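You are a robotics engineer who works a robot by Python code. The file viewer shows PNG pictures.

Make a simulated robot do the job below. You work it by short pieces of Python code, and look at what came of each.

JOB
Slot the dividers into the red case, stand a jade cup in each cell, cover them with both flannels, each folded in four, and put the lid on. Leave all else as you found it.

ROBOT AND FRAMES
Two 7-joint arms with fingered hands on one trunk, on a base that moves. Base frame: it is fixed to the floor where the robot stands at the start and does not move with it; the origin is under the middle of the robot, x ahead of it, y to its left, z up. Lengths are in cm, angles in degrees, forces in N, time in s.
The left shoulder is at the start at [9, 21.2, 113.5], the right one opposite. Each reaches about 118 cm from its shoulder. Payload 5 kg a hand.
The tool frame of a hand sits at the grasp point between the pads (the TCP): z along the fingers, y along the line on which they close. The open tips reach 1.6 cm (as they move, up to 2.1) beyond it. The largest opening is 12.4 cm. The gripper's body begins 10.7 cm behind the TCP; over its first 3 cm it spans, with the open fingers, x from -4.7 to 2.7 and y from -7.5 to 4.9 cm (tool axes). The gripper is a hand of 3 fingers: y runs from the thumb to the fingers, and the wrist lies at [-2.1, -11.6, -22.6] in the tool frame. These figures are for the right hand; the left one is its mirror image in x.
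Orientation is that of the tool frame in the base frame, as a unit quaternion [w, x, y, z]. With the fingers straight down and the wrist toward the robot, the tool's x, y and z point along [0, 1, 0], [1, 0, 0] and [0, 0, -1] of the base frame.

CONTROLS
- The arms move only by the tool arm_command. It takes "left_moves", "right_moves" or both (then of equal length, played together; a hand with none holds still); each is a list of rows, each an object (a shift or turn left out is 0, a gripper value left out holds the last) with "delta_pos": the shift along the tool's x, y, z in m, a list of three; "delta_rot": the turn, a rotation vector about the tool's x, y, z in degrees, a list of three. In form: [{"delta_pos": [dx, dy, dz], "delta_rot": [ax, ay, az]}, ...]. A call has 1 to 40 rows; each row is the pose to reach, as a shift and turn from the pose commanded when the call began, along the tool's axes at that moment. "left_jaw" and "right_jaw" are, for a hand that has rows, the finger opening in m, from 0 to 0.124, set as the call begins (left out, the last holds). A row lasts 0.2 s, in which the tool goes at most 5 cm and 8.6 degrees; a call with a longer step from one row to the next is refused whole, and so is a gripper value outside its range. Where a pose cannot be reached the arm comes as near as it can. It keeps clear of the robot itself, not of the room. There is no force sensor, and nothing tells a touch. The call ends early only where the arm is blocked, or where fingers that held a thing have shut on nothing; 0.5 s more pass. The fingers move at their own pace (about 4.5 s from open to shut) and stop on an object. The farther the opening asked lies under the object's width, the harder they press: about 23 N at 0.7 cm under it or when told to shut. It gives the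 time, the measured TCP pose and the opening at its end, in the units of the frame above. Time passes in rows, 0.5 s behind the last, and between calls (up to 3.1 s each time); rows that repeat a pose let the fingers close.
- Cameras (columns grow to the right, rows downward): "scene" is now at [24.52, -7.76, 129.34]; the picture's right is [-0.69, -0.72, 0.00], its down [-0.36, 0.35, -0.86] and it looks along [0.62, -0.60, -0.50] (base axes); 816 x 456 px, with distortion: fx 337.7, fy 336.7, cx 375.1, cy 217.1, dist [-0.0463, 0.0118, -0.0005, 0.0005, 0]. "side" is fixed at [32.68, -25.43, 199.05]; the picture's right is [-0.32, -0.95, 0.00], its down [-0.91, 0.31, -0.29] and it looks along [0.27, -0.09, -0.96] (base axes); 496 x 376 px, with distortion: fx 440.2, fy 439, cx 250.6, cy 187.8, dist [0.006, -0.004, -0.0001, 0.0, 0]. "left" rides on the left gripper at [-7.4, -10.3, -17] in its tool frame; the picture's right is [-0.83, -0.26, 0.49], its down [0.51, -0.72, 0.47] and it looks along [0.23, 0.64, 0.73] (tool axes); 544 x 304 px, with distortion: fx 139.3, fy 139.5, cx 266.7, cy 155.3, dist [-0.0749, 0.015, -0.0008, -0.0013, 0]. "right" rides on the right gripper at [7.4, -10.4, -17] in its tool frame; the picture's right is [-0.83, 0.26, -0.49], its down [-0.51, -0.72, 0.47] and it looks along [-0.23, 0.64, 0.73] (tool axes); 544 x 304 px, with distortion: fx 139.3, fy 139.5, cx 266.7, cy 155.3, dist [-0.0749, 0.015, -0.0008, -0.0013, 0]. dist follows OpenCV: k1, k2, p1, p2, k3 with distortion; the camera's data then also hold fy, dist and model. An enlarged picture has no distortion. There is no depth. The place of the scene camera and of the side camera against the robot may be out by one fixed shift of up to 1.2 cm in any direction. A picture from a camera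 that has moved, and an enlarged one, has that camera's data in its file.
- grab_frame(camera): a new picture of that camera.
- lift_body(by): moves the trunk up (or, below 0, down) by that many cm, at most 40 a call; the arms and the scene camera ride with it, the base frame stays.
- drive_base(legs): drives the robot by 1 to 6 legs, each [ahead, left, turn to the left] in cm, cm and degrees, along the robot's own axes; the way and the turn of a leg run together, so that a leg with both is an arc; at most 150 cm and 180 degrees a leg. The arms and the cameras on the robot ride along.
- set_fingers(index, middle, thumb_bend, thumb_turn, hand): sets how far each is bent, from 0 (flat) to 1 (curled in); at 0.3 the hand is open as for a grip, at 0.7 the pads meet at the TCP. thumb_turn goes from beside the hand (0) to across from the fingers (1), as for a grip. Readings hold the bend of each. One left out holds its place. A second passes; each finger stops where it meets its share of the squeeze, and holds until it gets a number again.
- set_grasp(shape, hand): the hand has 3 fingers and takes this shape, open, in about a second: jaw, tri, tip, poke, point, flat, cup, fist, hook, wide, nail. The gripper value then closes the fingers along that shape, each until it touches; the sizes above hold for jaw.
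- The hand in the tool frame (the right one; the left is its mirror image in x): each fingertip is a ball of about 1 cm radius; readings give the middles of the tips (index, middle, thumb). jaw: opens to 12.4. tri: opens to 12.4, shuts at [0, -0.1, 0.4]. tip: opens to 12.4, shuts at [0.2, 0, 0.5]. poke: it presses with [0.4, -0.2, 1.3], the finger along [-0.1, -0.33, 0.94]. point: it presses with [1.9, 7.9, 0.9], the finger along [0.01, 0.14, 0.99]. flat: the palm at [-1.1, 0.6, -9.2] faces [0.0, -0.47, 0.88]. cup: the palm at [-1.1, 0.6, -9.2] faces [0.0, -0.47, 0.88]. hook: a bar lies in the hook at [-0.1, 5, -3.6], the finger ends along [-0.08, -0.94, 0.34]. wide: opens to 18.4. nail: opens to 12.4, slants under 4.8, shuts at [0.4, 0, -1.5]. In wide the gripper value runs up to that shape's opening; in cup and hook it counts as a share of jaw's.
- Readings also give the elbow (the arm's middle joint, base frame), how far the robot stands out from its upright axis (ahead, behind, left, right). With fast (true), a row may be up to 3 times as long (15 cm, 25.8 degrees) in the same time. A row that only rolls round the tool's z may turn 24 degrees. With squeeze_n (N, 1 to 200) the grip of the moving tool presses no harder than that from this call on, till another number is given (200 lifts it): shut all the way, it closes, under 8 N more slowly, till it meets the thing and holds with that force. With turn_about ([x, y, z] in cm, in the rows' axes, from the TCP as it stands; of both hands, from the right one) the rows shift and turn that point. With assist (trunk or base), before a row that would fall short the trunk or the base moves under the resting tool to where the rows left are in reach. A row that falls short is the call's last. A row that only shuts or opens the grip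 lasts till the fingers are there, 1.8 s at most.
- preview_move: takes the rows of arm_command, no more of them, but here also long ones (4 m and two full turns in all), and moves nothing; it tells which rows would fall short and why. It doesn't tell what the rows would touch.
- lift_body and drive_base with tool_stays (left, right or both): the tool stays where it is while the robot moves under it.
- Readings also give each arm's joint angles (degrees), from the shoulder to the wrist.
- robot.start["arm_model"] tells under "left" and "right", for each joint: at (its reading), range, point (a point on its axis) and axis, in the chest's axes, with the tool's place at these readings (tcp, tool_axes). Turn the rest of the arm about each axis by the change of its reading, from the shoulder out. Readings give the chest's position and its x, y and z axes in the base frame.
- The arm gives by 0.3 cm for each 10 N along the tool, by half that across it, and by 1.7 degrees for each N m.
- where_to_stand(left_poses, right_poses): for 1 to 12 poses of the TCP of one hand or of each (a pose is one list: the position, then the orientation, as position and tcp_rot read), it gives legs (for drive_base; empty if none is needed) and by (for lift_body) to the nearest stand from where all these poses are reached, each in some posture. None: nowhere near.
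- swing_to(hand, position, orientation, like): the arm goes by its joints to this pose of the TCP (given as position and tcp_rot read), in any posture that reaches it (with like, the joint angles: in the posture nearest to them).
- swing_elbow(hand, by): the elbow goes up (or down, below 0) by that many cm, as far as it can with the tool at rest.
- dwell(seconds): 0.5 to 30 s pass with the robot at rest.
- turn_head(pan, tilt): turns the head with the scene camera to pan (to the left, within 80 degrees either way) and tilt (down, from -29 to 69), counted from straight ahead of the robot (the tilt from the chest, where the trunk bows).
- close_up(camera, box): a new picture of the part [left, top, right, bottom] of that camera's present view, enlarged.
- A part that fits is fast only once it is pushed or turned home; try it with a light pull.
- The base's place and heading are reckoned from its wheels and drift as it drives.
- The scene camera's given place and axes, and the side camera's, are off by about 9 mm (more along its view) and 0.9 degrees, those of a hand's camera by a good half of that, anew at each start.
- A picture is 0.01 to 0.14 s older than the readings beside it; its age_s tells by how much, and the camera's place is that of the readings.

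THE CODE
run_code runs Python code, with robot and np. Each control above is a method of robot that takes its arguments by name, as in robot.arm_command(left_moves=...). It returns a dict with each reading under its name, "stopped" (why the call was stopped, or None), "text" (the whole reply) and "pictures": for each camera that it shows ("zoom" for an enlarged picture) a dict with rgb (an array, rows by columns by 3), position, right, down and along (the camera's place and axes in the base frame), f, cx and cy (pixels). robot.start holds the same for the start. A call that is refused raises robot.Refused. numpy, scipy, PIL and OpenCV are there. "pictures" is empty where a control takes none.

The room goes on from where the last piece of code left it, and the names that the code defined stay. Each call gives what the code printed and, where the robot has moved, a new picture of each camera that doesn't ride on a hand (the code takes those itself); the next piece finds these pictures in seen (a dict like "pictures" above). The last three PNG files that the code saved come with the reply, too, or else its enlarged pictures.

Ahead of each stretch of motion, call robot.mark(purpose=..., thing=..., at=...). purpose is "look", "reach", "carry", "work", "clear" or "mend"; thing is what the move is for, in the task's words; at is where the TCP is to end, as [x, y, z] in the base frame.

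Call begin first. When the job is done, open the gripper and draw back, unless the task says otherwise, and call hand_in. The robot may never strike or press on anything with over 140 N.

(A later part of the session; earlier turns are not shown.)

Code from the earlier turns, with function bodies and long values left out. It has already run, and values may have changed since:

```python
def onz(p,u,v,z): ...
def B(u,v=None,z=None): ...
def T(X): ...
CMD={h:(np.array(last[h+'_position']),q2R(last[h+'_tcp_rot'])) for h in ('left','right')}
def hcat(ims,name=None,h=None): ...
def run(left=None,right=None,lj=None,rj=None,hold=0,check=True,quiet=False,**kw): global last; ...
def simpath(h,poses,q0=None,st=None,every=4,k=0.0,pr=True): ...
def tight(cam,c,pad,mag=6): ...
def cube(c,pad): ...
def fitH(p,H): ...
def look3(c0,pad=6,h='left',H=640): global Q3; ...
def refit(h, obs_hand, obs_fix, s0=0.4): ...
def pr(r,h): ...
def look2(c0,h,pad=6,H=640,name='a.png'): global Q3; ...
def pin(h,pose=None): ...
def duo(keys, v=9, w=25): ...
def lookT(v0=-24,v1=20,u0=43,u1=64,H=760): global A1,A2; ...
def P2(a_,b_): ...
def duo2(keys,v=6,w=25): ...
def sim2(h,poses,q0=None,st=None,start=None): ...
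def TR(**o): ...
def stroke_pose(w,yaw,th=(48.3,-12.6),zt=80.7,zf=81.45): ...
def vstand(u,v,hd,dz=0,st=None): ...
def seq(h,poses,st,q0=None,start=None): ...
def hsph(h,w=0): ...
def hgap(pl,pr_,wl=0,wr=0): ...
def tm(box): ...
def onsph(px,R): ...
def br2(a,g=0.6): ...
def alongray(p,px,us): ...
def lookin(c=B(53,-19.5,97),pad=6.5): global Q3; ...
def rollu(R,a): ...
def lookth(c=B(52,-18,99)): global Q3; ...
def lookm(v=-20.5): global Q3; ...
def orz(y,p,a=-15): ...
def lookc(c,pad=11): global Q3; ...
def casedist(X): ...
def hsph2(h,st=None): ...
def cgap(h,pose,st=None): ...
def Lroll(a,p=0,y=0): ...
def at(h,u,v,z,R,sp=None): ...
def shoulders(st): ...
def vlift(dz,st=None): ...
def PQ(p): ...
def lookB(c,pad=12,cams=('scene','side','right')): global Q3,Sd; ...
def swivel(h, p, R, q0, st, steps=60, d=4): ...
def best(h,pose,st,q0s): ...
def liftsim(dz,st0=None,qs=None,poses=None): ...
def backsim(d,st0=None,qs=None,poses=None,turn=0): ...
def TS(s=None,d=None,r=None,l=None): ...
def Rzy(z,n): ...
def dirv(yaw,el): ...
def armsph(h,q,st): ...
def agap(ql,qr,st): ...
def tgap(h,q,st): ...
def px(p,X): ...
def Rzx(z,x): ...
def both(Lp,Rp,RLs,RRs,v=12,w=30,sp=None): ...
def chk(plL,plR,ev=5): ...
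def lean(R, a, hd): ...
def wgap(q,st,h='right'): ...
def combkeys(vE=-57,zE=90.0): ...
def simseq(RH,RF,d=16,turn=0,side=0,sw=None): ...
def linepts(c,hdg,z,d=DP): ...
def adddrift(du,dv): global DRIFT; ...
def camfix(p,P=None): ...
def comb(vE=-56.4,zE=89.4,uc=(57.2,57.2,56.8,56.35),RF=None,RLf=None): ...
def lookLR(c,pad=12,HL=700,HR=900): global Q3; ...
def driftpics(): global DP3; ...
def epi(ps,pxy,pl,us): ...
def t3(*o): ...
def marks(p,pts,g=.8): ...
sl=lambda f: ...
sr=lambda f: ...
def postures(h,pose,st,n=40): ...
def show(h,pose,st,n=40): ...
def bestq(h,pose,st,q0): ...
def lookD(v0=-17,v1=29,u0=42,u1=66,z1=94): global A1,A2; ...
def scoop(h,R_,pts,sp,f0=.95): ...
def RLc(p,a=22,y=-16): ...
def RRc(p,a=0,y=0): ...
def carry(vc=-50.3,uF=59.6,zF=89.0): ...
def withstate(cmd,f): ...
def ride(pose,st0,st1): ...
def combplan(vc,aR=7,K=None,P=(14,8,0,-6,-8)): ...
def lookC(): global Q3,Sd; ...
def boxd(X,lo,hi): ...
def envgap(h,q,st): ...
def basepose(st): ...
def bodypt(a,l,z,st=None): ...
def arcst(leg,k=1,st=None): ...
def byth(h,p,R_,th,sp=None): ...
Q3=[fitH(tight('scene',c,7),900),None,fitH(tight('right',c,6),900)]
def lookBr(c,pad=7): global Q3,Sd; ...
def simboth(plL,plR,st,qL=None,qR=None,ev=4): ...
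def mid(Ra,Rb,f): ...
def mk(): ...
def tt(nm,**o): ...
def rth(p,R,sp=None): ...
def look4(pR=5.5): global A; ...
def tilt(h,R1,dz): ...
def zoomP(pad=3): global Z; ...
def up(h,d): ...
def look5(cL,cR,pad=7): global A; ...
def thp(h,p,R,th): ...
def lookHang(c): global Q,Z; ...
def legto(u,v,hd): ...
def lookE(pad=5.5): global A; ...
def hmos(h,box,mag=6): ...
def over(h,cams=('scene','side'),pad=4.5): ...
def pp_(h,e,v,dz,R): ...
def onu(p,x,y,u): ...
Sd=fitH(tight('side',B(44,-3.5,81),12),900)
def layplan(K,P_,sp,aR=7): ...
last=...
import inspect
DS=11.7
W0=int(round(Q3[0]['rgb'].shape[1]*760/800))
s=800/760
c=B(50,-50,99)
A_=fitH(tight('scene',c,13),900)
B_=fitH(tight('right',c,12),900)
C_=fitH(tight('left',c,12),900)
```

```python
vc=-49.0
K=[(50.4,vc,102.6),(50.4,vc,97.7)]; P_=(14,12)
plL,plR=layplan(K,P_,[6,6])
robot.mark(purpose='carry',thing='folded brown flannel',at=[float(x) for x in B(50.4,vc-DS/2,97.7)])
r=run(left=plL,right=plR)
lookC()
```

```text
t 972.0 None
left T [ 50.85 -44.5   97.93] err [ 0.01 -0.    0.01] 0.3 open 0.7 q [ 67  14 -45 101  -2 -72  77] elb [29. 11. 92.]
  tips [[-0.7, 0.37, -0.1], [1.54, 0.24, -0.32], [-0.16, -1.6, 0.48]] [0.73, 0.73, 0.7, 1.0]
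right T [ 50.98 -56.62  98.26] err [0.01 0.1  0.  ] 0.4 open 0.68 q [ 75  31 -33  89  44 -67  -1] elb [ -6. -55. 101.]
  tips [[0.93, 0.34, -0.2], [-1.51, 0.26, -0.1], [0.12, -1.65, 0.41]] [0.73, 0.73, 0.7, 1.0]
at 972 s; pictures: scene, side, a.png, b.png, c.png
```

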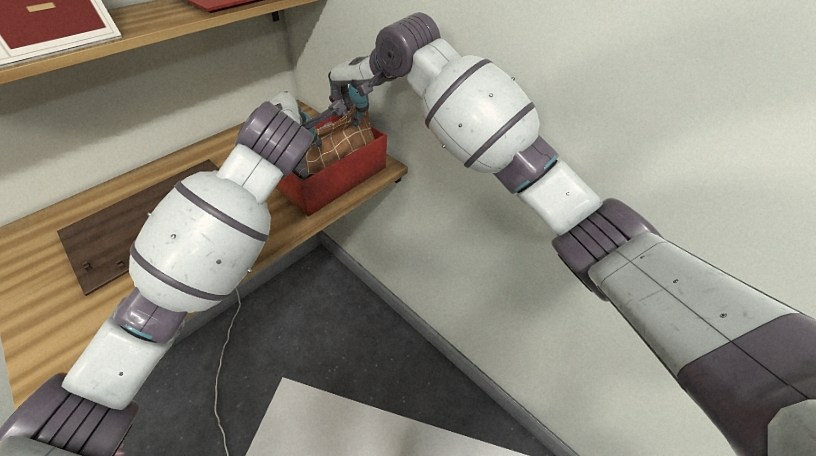

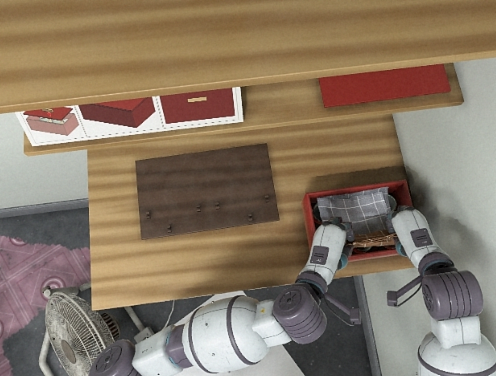

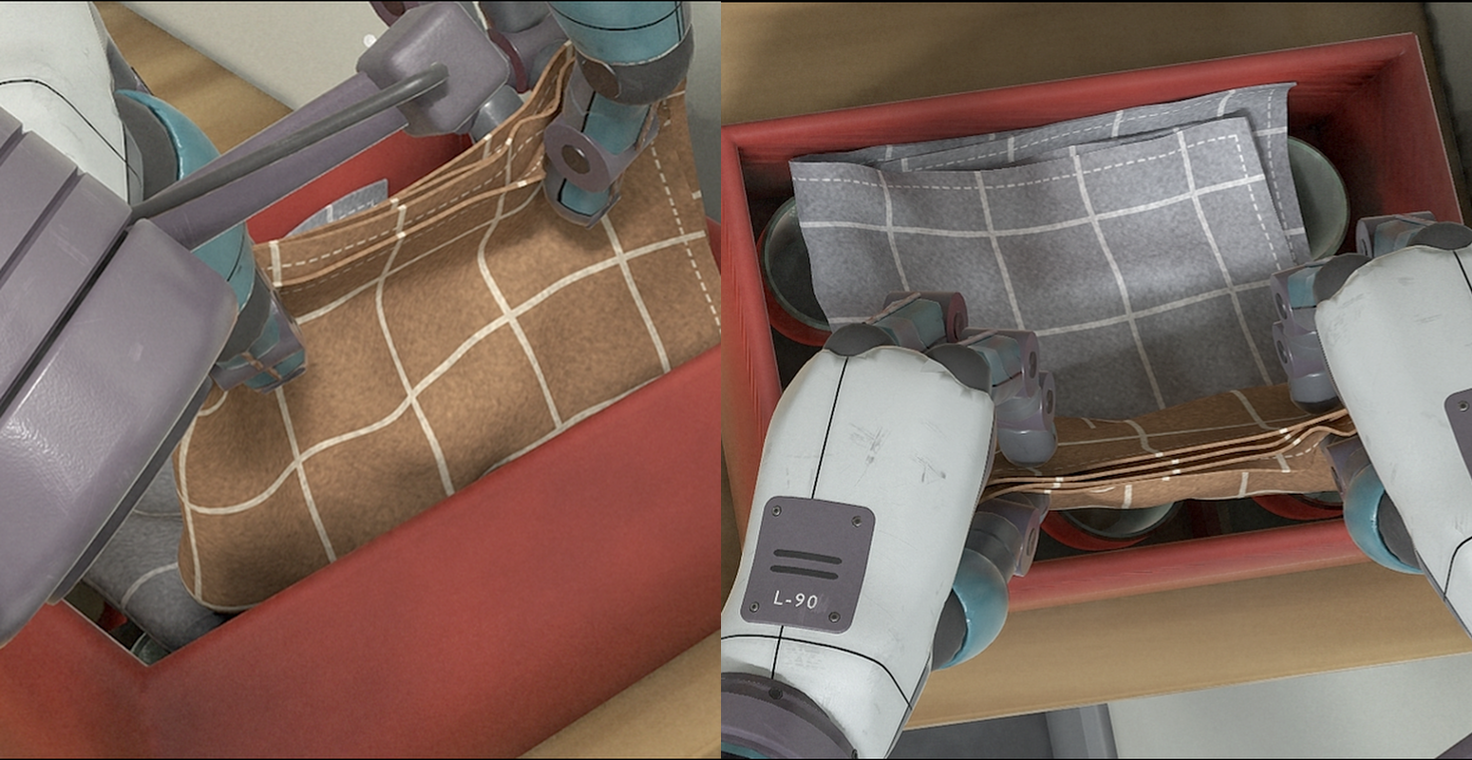

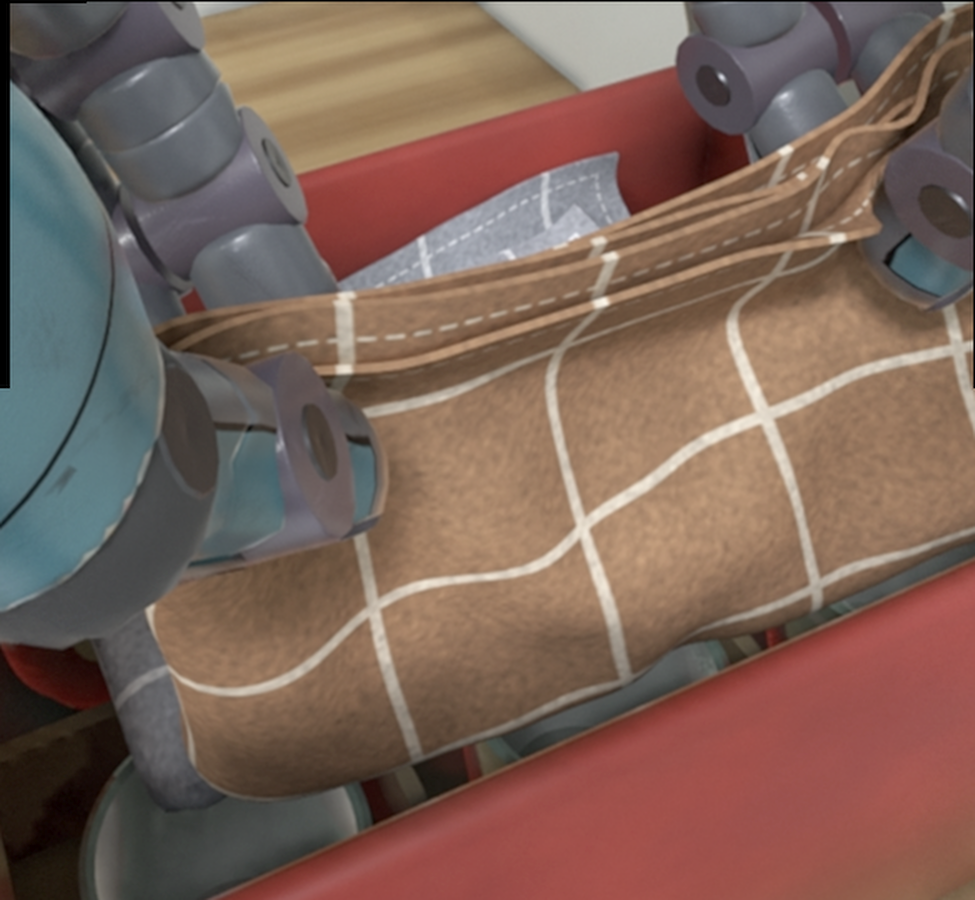

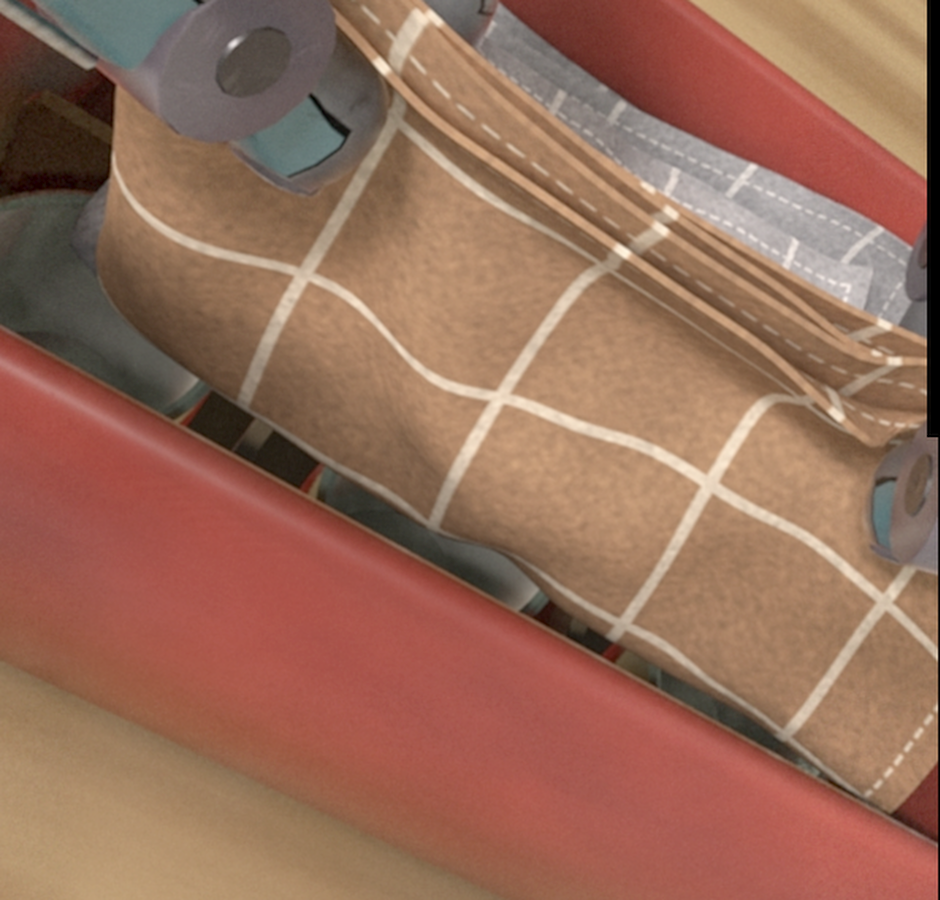

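```python
K=[(52.6,vc,95.6),(55.8,vc,93.1),(58.3,vc,91.5)]; P_=(6,0,-6)
plL,plR=layplan(K,P_,[6,6,5])
robot.mark(purpose='carry',thing='folded brown flannel',at=[float(x) for x in B(58.3,vc-DS/2,91.5)])
r=run(left=plL,right=plR)
lookC()
```

```text
t 974.9 None
left T [ 58.75 -44.64  91.7 ] err [-0.06 -0.08  0.05] 0.3 open 0.7 q [ 73  15 -41  82  25 -64  61] elb [32. 10. 96.]
  tips [[-0.7, 0.37, -0.1], [1.54, 0.24, -0.32], [-0.21, -1.74, 0.54]] [0.73, 0.73, 0.7, 1.0]
right T [ 58.93 -56.67  91.97] err [-0.    0.06  0.  ] 0.1 open 0.68 q [ 88  17 -41  59  42 -74  -7] elb [  7. -49. 107.]
  tips [[0.93, 0.34, -0.2], [-1.51, 0.26, -0.1], [0.12, -1.59, 0.42]] [0.73, 0.73, 0.7, 1.0]
at 975 s; pictures: scene, side, a.png, b.png, c.png
```

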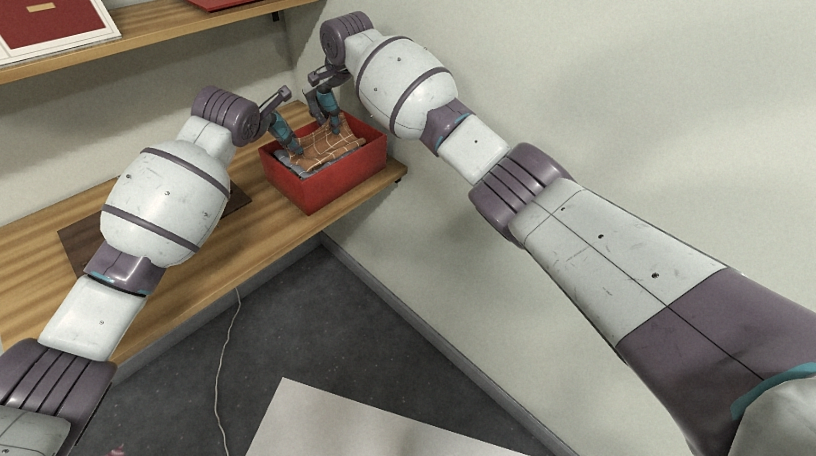

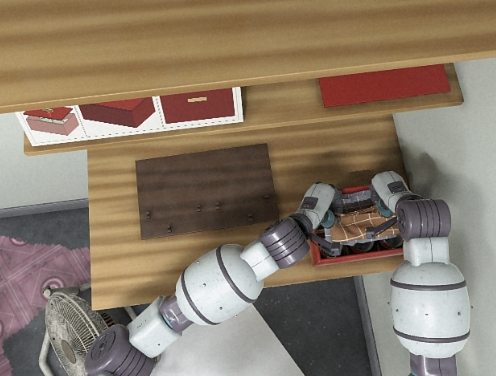

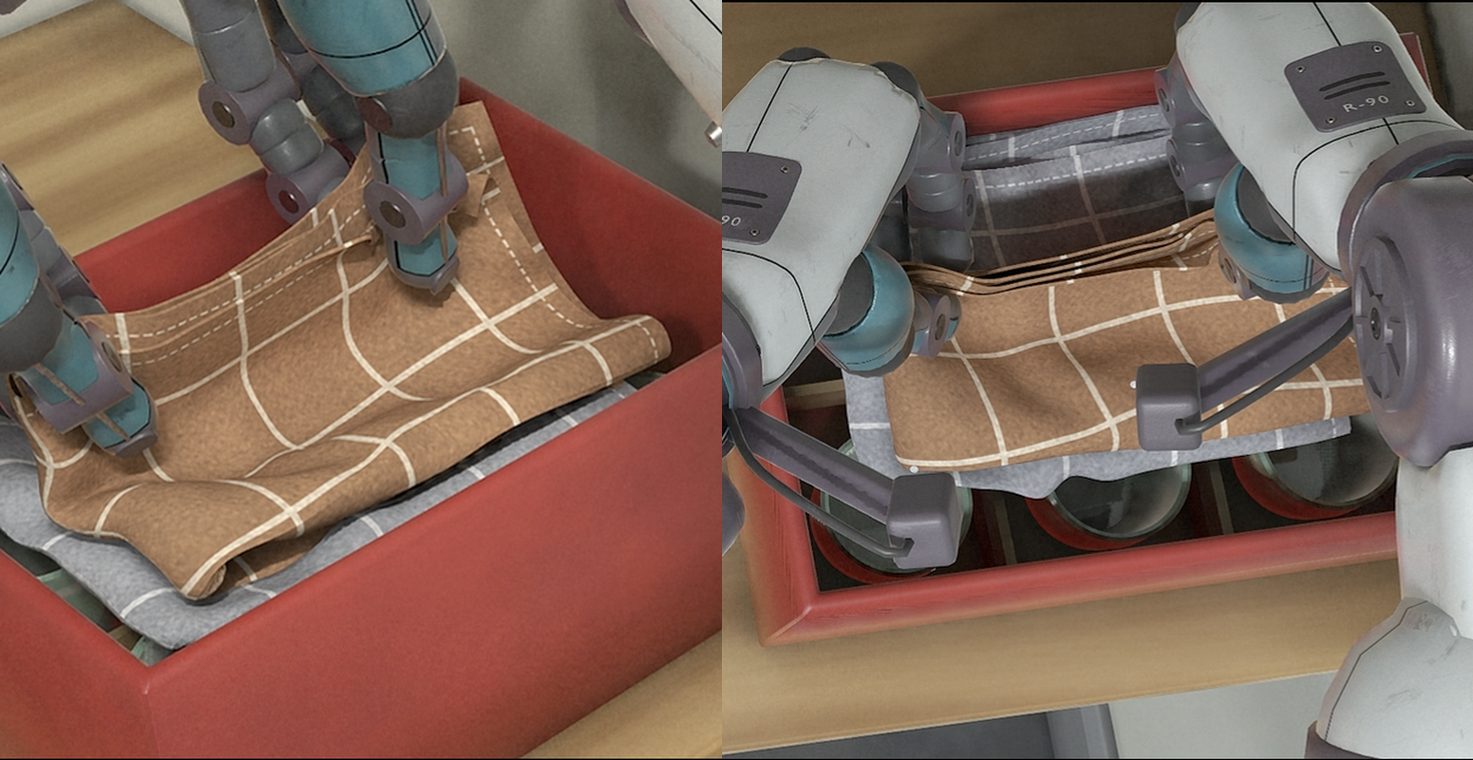

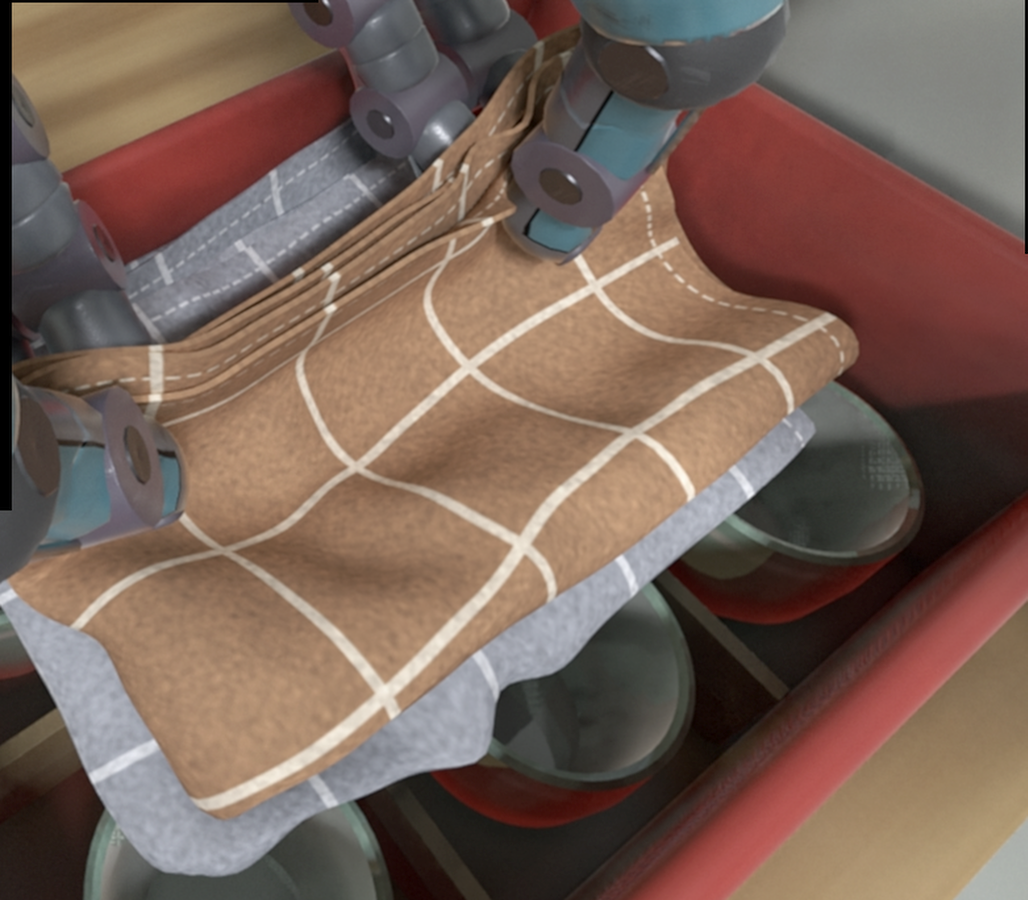

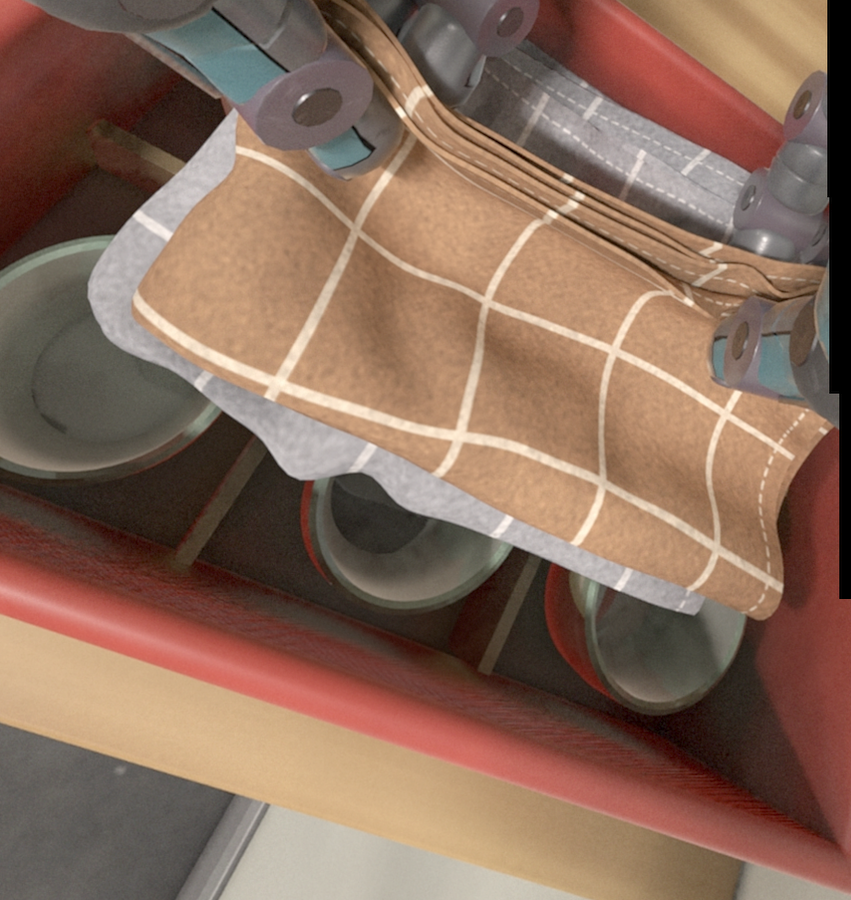

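```python
s=800/760
def tr3(L_,R_,S_=None):
    o=[(Q3[1],L_),(Q3[2],R_)]+([(Q3[0],(S_[0]*s,S_[1]*s))] if S_ else [])
    return t3(*o)
print('x0',tr3((197,802),(135,296),(185,592)))
print('x1',tr3((385,697),(278,384),(291,509)))
print('x2',tr3((521,545),(460,436),(388,441)))
print('x3',tr3((632,432),(603,483),(487,389)))
print('x4',tr3((757,357),(717,550),(585,341)))
print('x5',tr3((832,317),(781,587),(648,316)))
print('m1',tr3((222,550),(355,229)))
print('m2',tr3((355,467),(487,301),(298,449)))
print('m3',tr3((468,367),(614,351),(388,387)))
print('m4',tr3((594,286),(727,411),(490,321)))
print('grey R corner',tr3((813,437),(697,612)))
print('grey tip',tr3((488,757),(298,477)))
print('case corner',t3((Q3[0],(148*s,693*s)),(Sd,((808-722)*s,612*s))))
# cup rims
for nm,p,pts in (('L',Q3[1],[(690,690),(590,778),(917,500),(820,560),(90,860),(385,870)]),('R',Q3[2],[(410,605),(315,520),(655,710),(590,620),(740,640),(70,475),(90,240)])):
    print(nm,[T(onz(camfix(p),x,y,86.25)).round(1)[:2].tolist() for x,y in pts])
```

```text
x0 (array([ 52.2, -41.5,  88.3]), [0.05, 0.09, 0.11])
x1 (array([ 51.5, -45. ,  89.7]), [0.05, 0.04, 0.05])
x2 (array([ 52.2, -49.1,  89.7]), [0.02, 0.02, 0.01])
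x3 (array([ 52.7, -53.3,  89.1]), [0.03, 0.08, 0.08])
x4 (array([ 52.4, -57.2,  89.1]), [0.02, 0.02, 0.02])
x5 (array([ 52.3, -59.8,  88.9]), [0.06, 0.04, 0.03])
m1 (array([ 55.4, -44.4,  88.9]), [0.02, 0.02])
m2 (array([ 55.7, -48.3,  87.9]), [0.05, 0.01, 0.04])
m3 (array([ 56.2, -52.4,  87.9]), [0.04, 0.02, 0.06])
m4 (array([ 56.1, -56.5,  88.4]), [0.05, 0.06, 0.02])
grey R corner (array([ 50.9, -58.8,  86.4]), [0.08, 0.08])
grey tip (array([ 50.1, -46.6,  87.6]), [0.09, 0.09])
case corner (array([ 48. , -37.2,  89.9]), [0.01, 0.01])
L [[48.8, -51.5], [48.8, -48.5], [48.6, -59.4], [49.0, -56.3], [52.8, -39.6], [49.8, -44.2]]
R [[48.6, -50.7], [49.5, -47.6], [48.4, -58.5], [49.8, -55.6], [50.8, -60.7], [48.6, -42.6], [53.0, -39.7]]
at 975 s; pictures: none, as the robot has not moved
```

```python
K=[(55.6,vc,94.2),(52.2,vc,97.6),(50.0,vc,98.5),(48.9,vc,98.2),(48.9,vc,96.3)]; P_=(0,6,8,6,5)
plL,plR=layplan(K,P_,[7,7,5,4,5])
print(len(plL))
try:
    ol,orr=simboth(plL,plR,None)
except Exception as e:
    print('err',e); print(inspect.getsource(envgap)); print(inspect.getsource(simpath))
```

```text
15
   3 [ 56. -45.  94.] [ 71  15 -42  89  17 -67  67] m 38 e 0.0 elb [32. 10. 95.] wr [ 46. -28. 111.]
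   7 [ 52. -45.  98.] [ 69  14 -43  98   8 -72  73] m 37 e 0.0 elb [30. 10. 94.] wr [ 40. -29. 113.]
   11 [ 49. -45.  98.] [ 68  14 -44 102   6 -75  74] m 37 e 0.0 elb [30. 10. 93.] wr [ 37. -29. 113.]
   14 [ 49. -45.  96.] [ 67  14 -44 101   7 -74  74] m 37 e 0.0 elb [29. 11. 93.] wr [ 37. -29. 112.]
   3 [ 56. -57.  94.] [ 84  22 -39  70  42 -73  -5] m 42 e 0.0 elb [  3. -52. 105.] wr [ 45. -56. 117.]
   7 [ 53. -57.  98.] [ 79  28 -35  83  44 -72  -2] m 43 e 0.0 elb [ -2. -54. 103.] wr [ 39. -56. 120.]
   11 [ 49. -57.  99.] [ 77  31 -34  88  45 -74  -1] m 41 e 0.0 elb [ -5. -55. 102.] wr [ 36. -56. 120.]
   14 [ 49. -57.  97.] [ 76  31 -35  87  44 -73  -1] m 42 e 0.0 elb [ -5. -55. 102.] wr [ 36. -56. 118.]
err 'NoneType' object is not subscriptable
at 975 s; pictures: none, as the robot has not moved
```

```python
robot.mark(purpose='mend',thing='folded brown flannel',at=[float(x) for x in B(48.9,vc-DS/2,96.3)])
r=run(left=plL,right=plR)
lookC()
```

```text
t 978.3 None
left T [ 49.29 -44.56  96.56] err [-0.08 -0.03  0.06] 0.4 open 0.7 q [ 67  14 -44 101   6 -74  74] elb [29. 11. 93.]
  tips [[-0.7, 0.37, -0.1], [1.54, 0.24, -0.32], [-0.21, -1.74, 0.54]] [0.73, 0.73, 0.7, 1.0]
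right T [ 49.55 -56.67  96.87] err [0.06 0.05 0.05] 0.4 open 0.68 q [ 76  31 -35  87  44 -73   0] elb [ -5. -55. 102.]
  tips [[0.93, 0.34, -0.2], [-1.51, 0.26, -0.1], [0.12, -1.59, 0.42]] [0.73, 0.73, 0.7, 1.0]
at 978 s; pictures: scene, side, a.png, b.png, c.png
```

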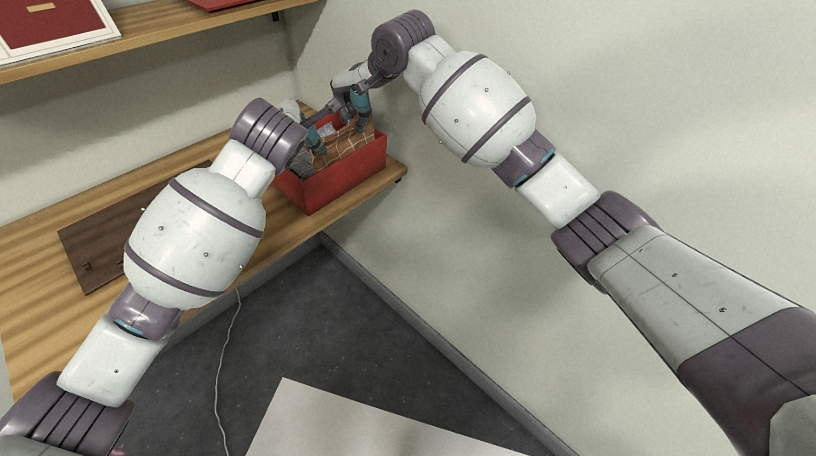

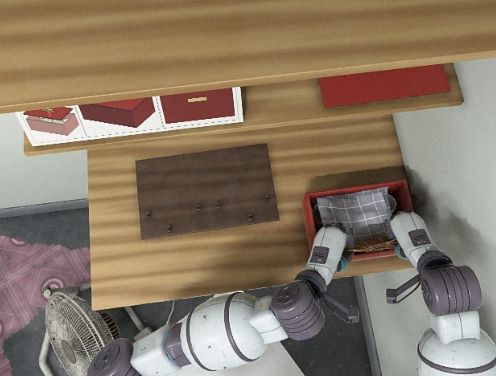

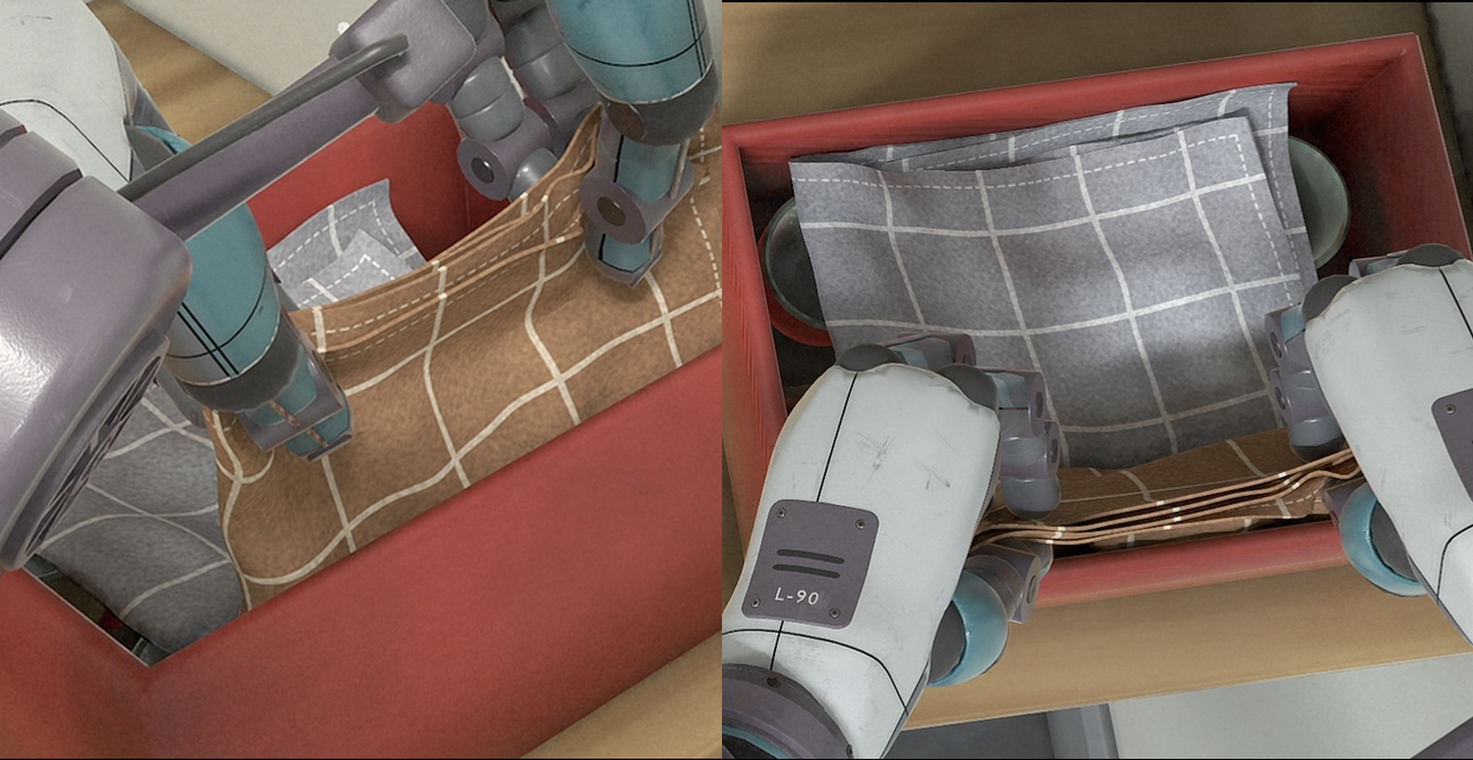

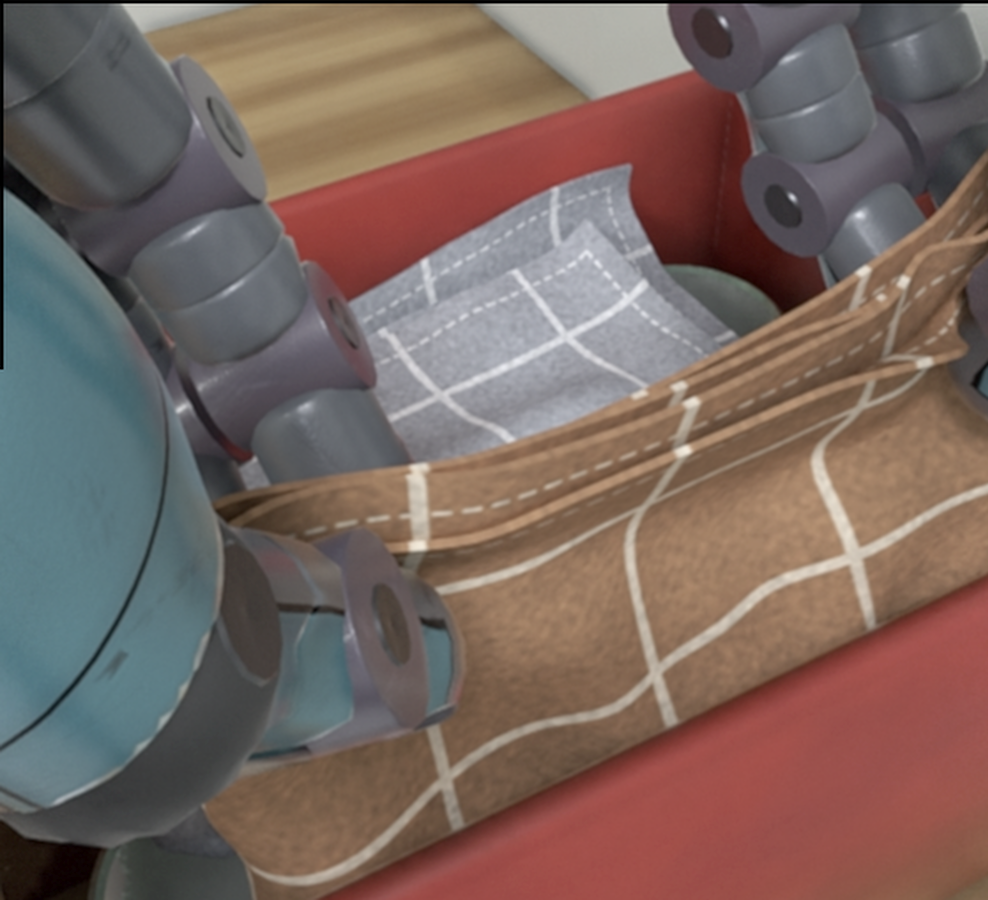

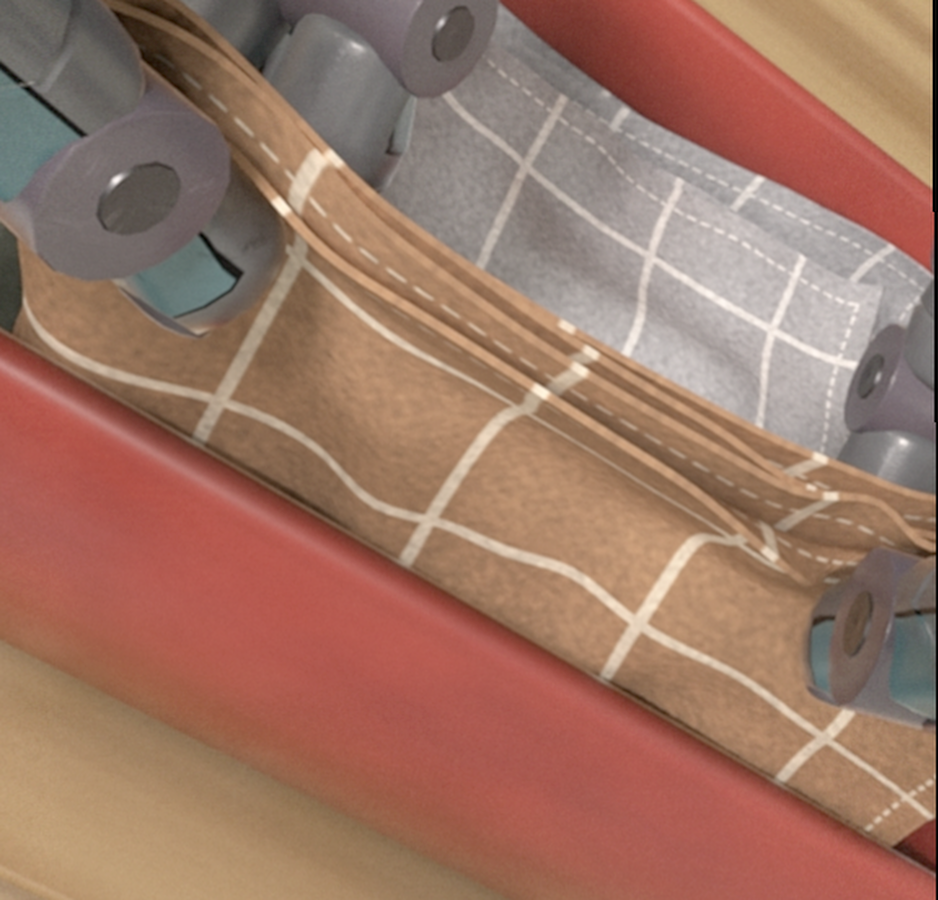

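```python
K=[(51.0,vc,94.5),(54.3,vc,92.5),(57.2,vc,91.2)]; P_=(2,-2,-6)
plL,plR=layplan(K,P_,[6,6,5])
robot.mark(purpose='carry',thing='folded brown flannel',at=[float(x) for x in B(57.2,vc-DS/2,91.2)])
r=run(left=plL,right=plR)
lookC()
```

```text
t 981.2 None
left T [ 57.71 -44.6   91.42] err [ 0.01 -0.03  0.07] 0.4 open 0.7 q [ 73  15 -42  84  24 -65  63] elb [32. 10. 96.]
  tips [[-0.7, 0.37, -0.1], [1.54, 0.24, -0.32], [-0.21, -1.74, 0.54]] [0.73, 0.73, 0.7, 1.0]
right T [ 57.8  -56.62  91.67] err [-0.03  0.11  0.  ] 0.2 open 0.68 q [ 86  19 -41  61  42 -74  -7] elb [  6. -50. 106.]
  tips [[0.93, 0.34, -0.2], [-1.51, 0.26, -0.1], [0.12, -1.59, 0.42]] [0.73, 0.73, 0.7, 1.0]
at 981 s; pictures: scene, side, a.png, b.png, c.png
```

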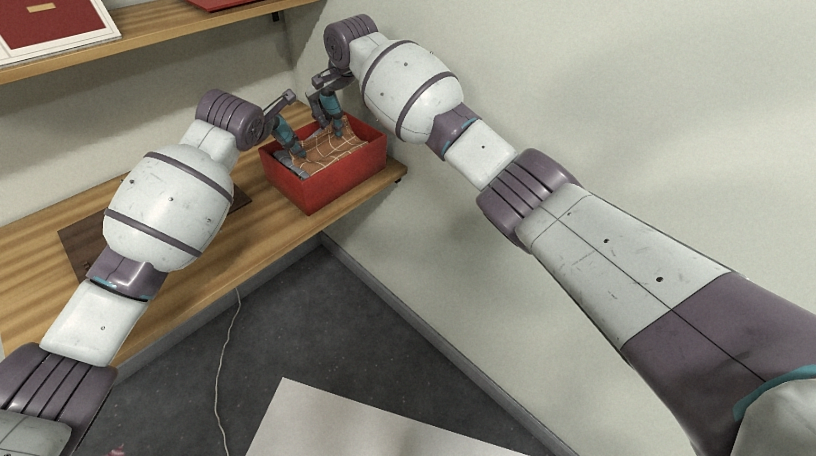

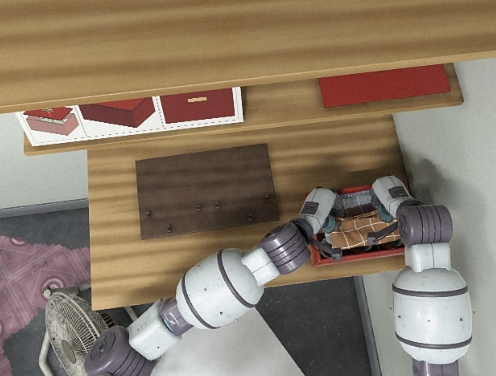

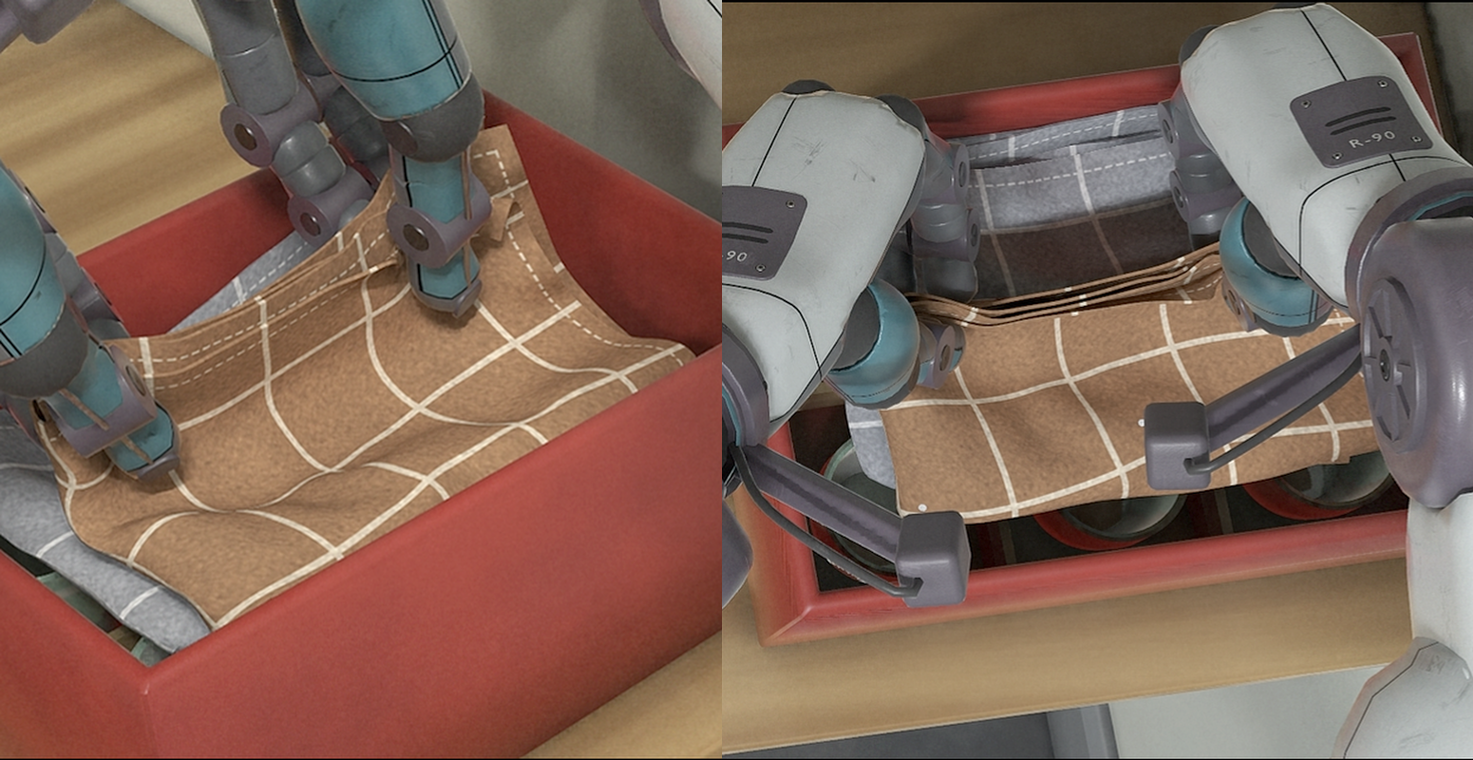

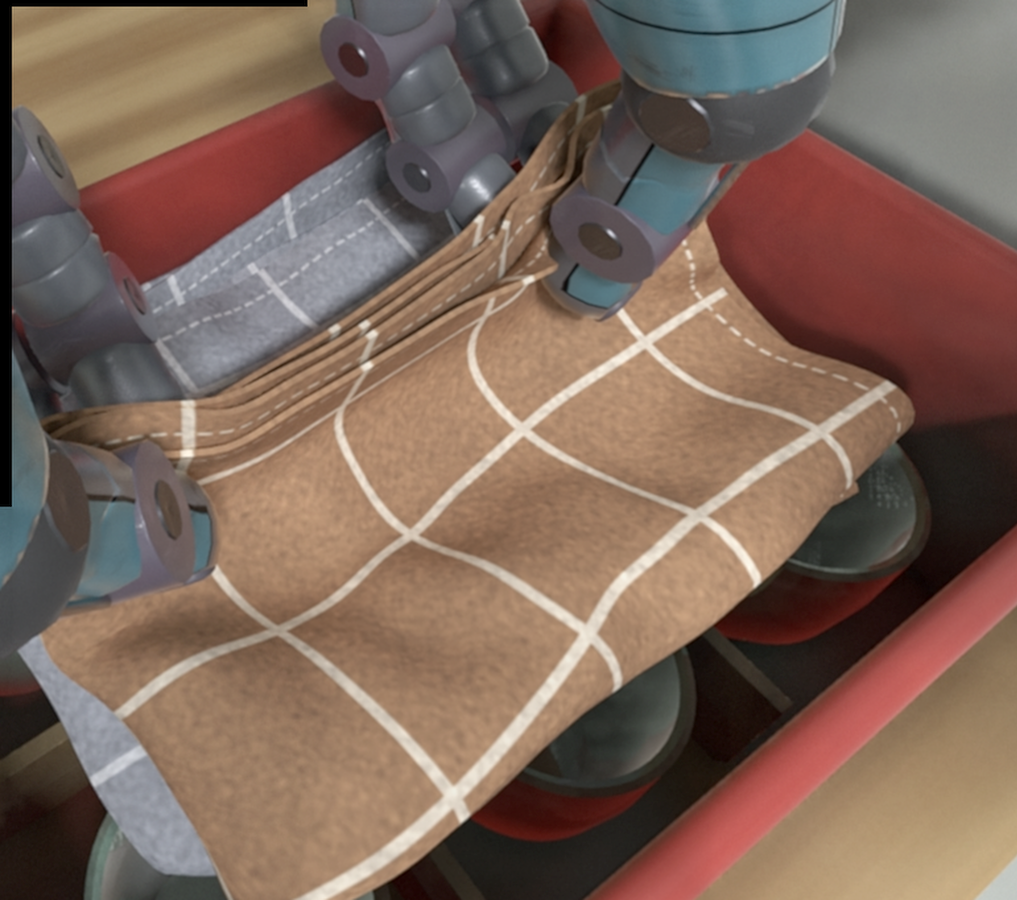

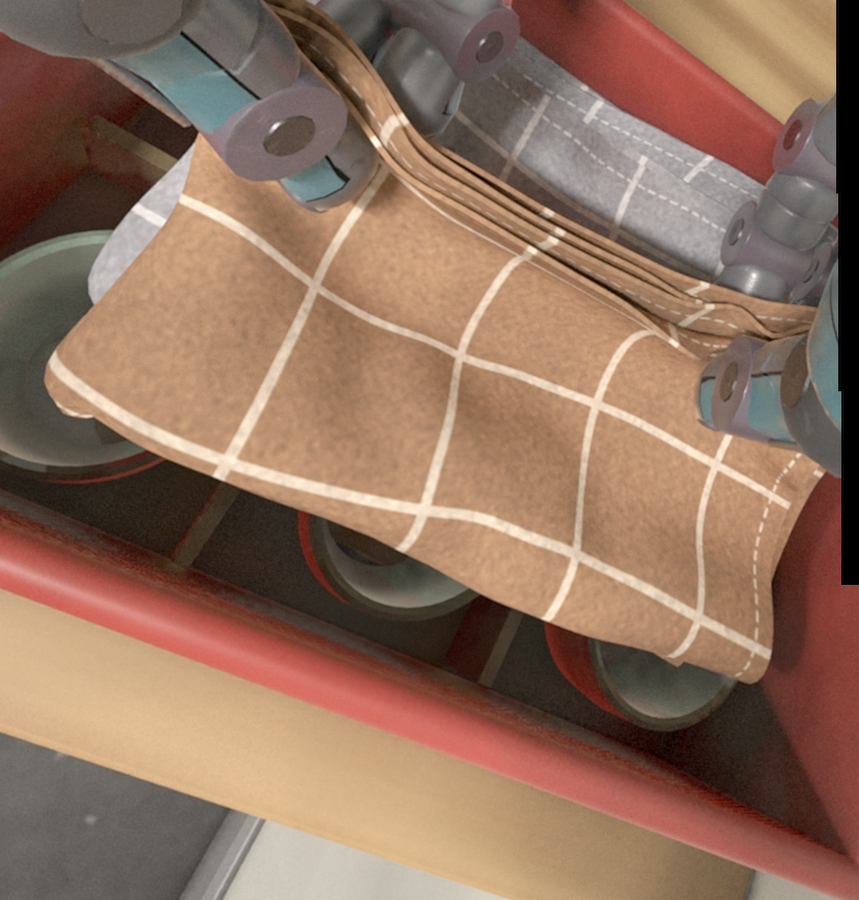

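```python
K=[(58.1,vc,91.2),(59.6,vc,91.0),(59.6,vc,95.8),(56.5,vc+3,101.5)]; P_=(6,24,26,26)
plL,plR=layplan(K,P_,[4,4,8,10])
ol,orr=simboth(plL,plR,last)
plL=[CMD['left']]*3+plL; plR=[CMD['right']]*3+plR
robot.mark(purpose='clear',thing='folded brown flannel',at=[float(x) for x in B(56.5,vc+3-DS/2,101.5)])
r=run(left=plL,right=plR,lj=1.6,rj=1.6)
lookC()
```

```text
3 [ 59. -45.  91.] [ 69  15 -43  87   9 -61  71] m 38 e 0.0 elb [31. 11. 94.] wr [ 46. -29. 107.]
   7 [ 60. -44.  91.] [ 63  12 -43  88 -19 -56  85] m 35 e 0.0 elb [27. 10. 90.] wr [ 42. -30. 101.]
   11 [ 60. -44.  98.] [ 66  12 -42  93 -17 -61  82] m 35 e 0.0 elb [28. 10. 92.] wr [ 41. -30. 107.]
   15 [ 57. -41. 102.] [ 65  14 -41 101 -15 -67  79] m 37 e 0.0 elb [28. 12. 92.] wr [ 38. -27. 111.]
   3 [ 59. -57.  92.] [ 81  22 -38  69  42 -64  -6] m 45 e 0.0 elb [  2. -51. 103.] wr [ 45. -56. 113.]
   7 [ 60. -57.  92.] [ 73  24 -34  75  43 -45 -10] m 47 e 0.0 elb [ -2. -51.  98.] wr [ 40. -57. 108.]
   11 [ 60. -56.  98.] [ 75  25 -32  80  43 -49  -7] m 48 e 0.0 elb [ -2. -52.  99.] wr [ 39. -57. 114.]
   15 [ 57. -54. 102.] [ 74  27 -32  88  41 -54  -2] m 50 e 0.0 elb [ -4. -53.  99.] wr [ 37. -54. 117.]
left {'case': -1.1, 'sh1': 15.5, 'lid': 18.1, 'sh2': 35.9, 'wall': 22.4, 'back': 31.6} marg 35
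right {'case': -1.1, 'sh1': 15.0, 'lid': 17.5, 'sh2': 31.0, 'wall': 6.8, 'back': 31.9} marg 42
agap (2.0, (8, 8))
t 985.7 None
left T [ 56.86 -41.44 101.77] err [-0.01  0.01  0.02] 0.4 open 1.7 q [ 65  14 -41 101 -15 -67  79] elb [28. 12. 91.]
  tips [[-0.94, 1.83, 0.54], [1.64, 1.78, 0.51], [0.05, -1.9, 0.22]] [0.65, 0.65, 0.64, 1.0]
right T [ 57.01 -53.72 102.22] err [ 0.01 -0.01  0.11] 0.1 open 1.64 q [ 74  27 -32  88  41 -54  -1] elb [ -4. -53. 100.]
  tips [[0.76, 1.76, 0.52], [-1.46, 1.77, 0.53], [-0.01, -1.91, 0.27]] [0.65, 0.65, 0.64, 1.0]
at 986 s; pictures: scene, side, a.png, b.png, c.png
```

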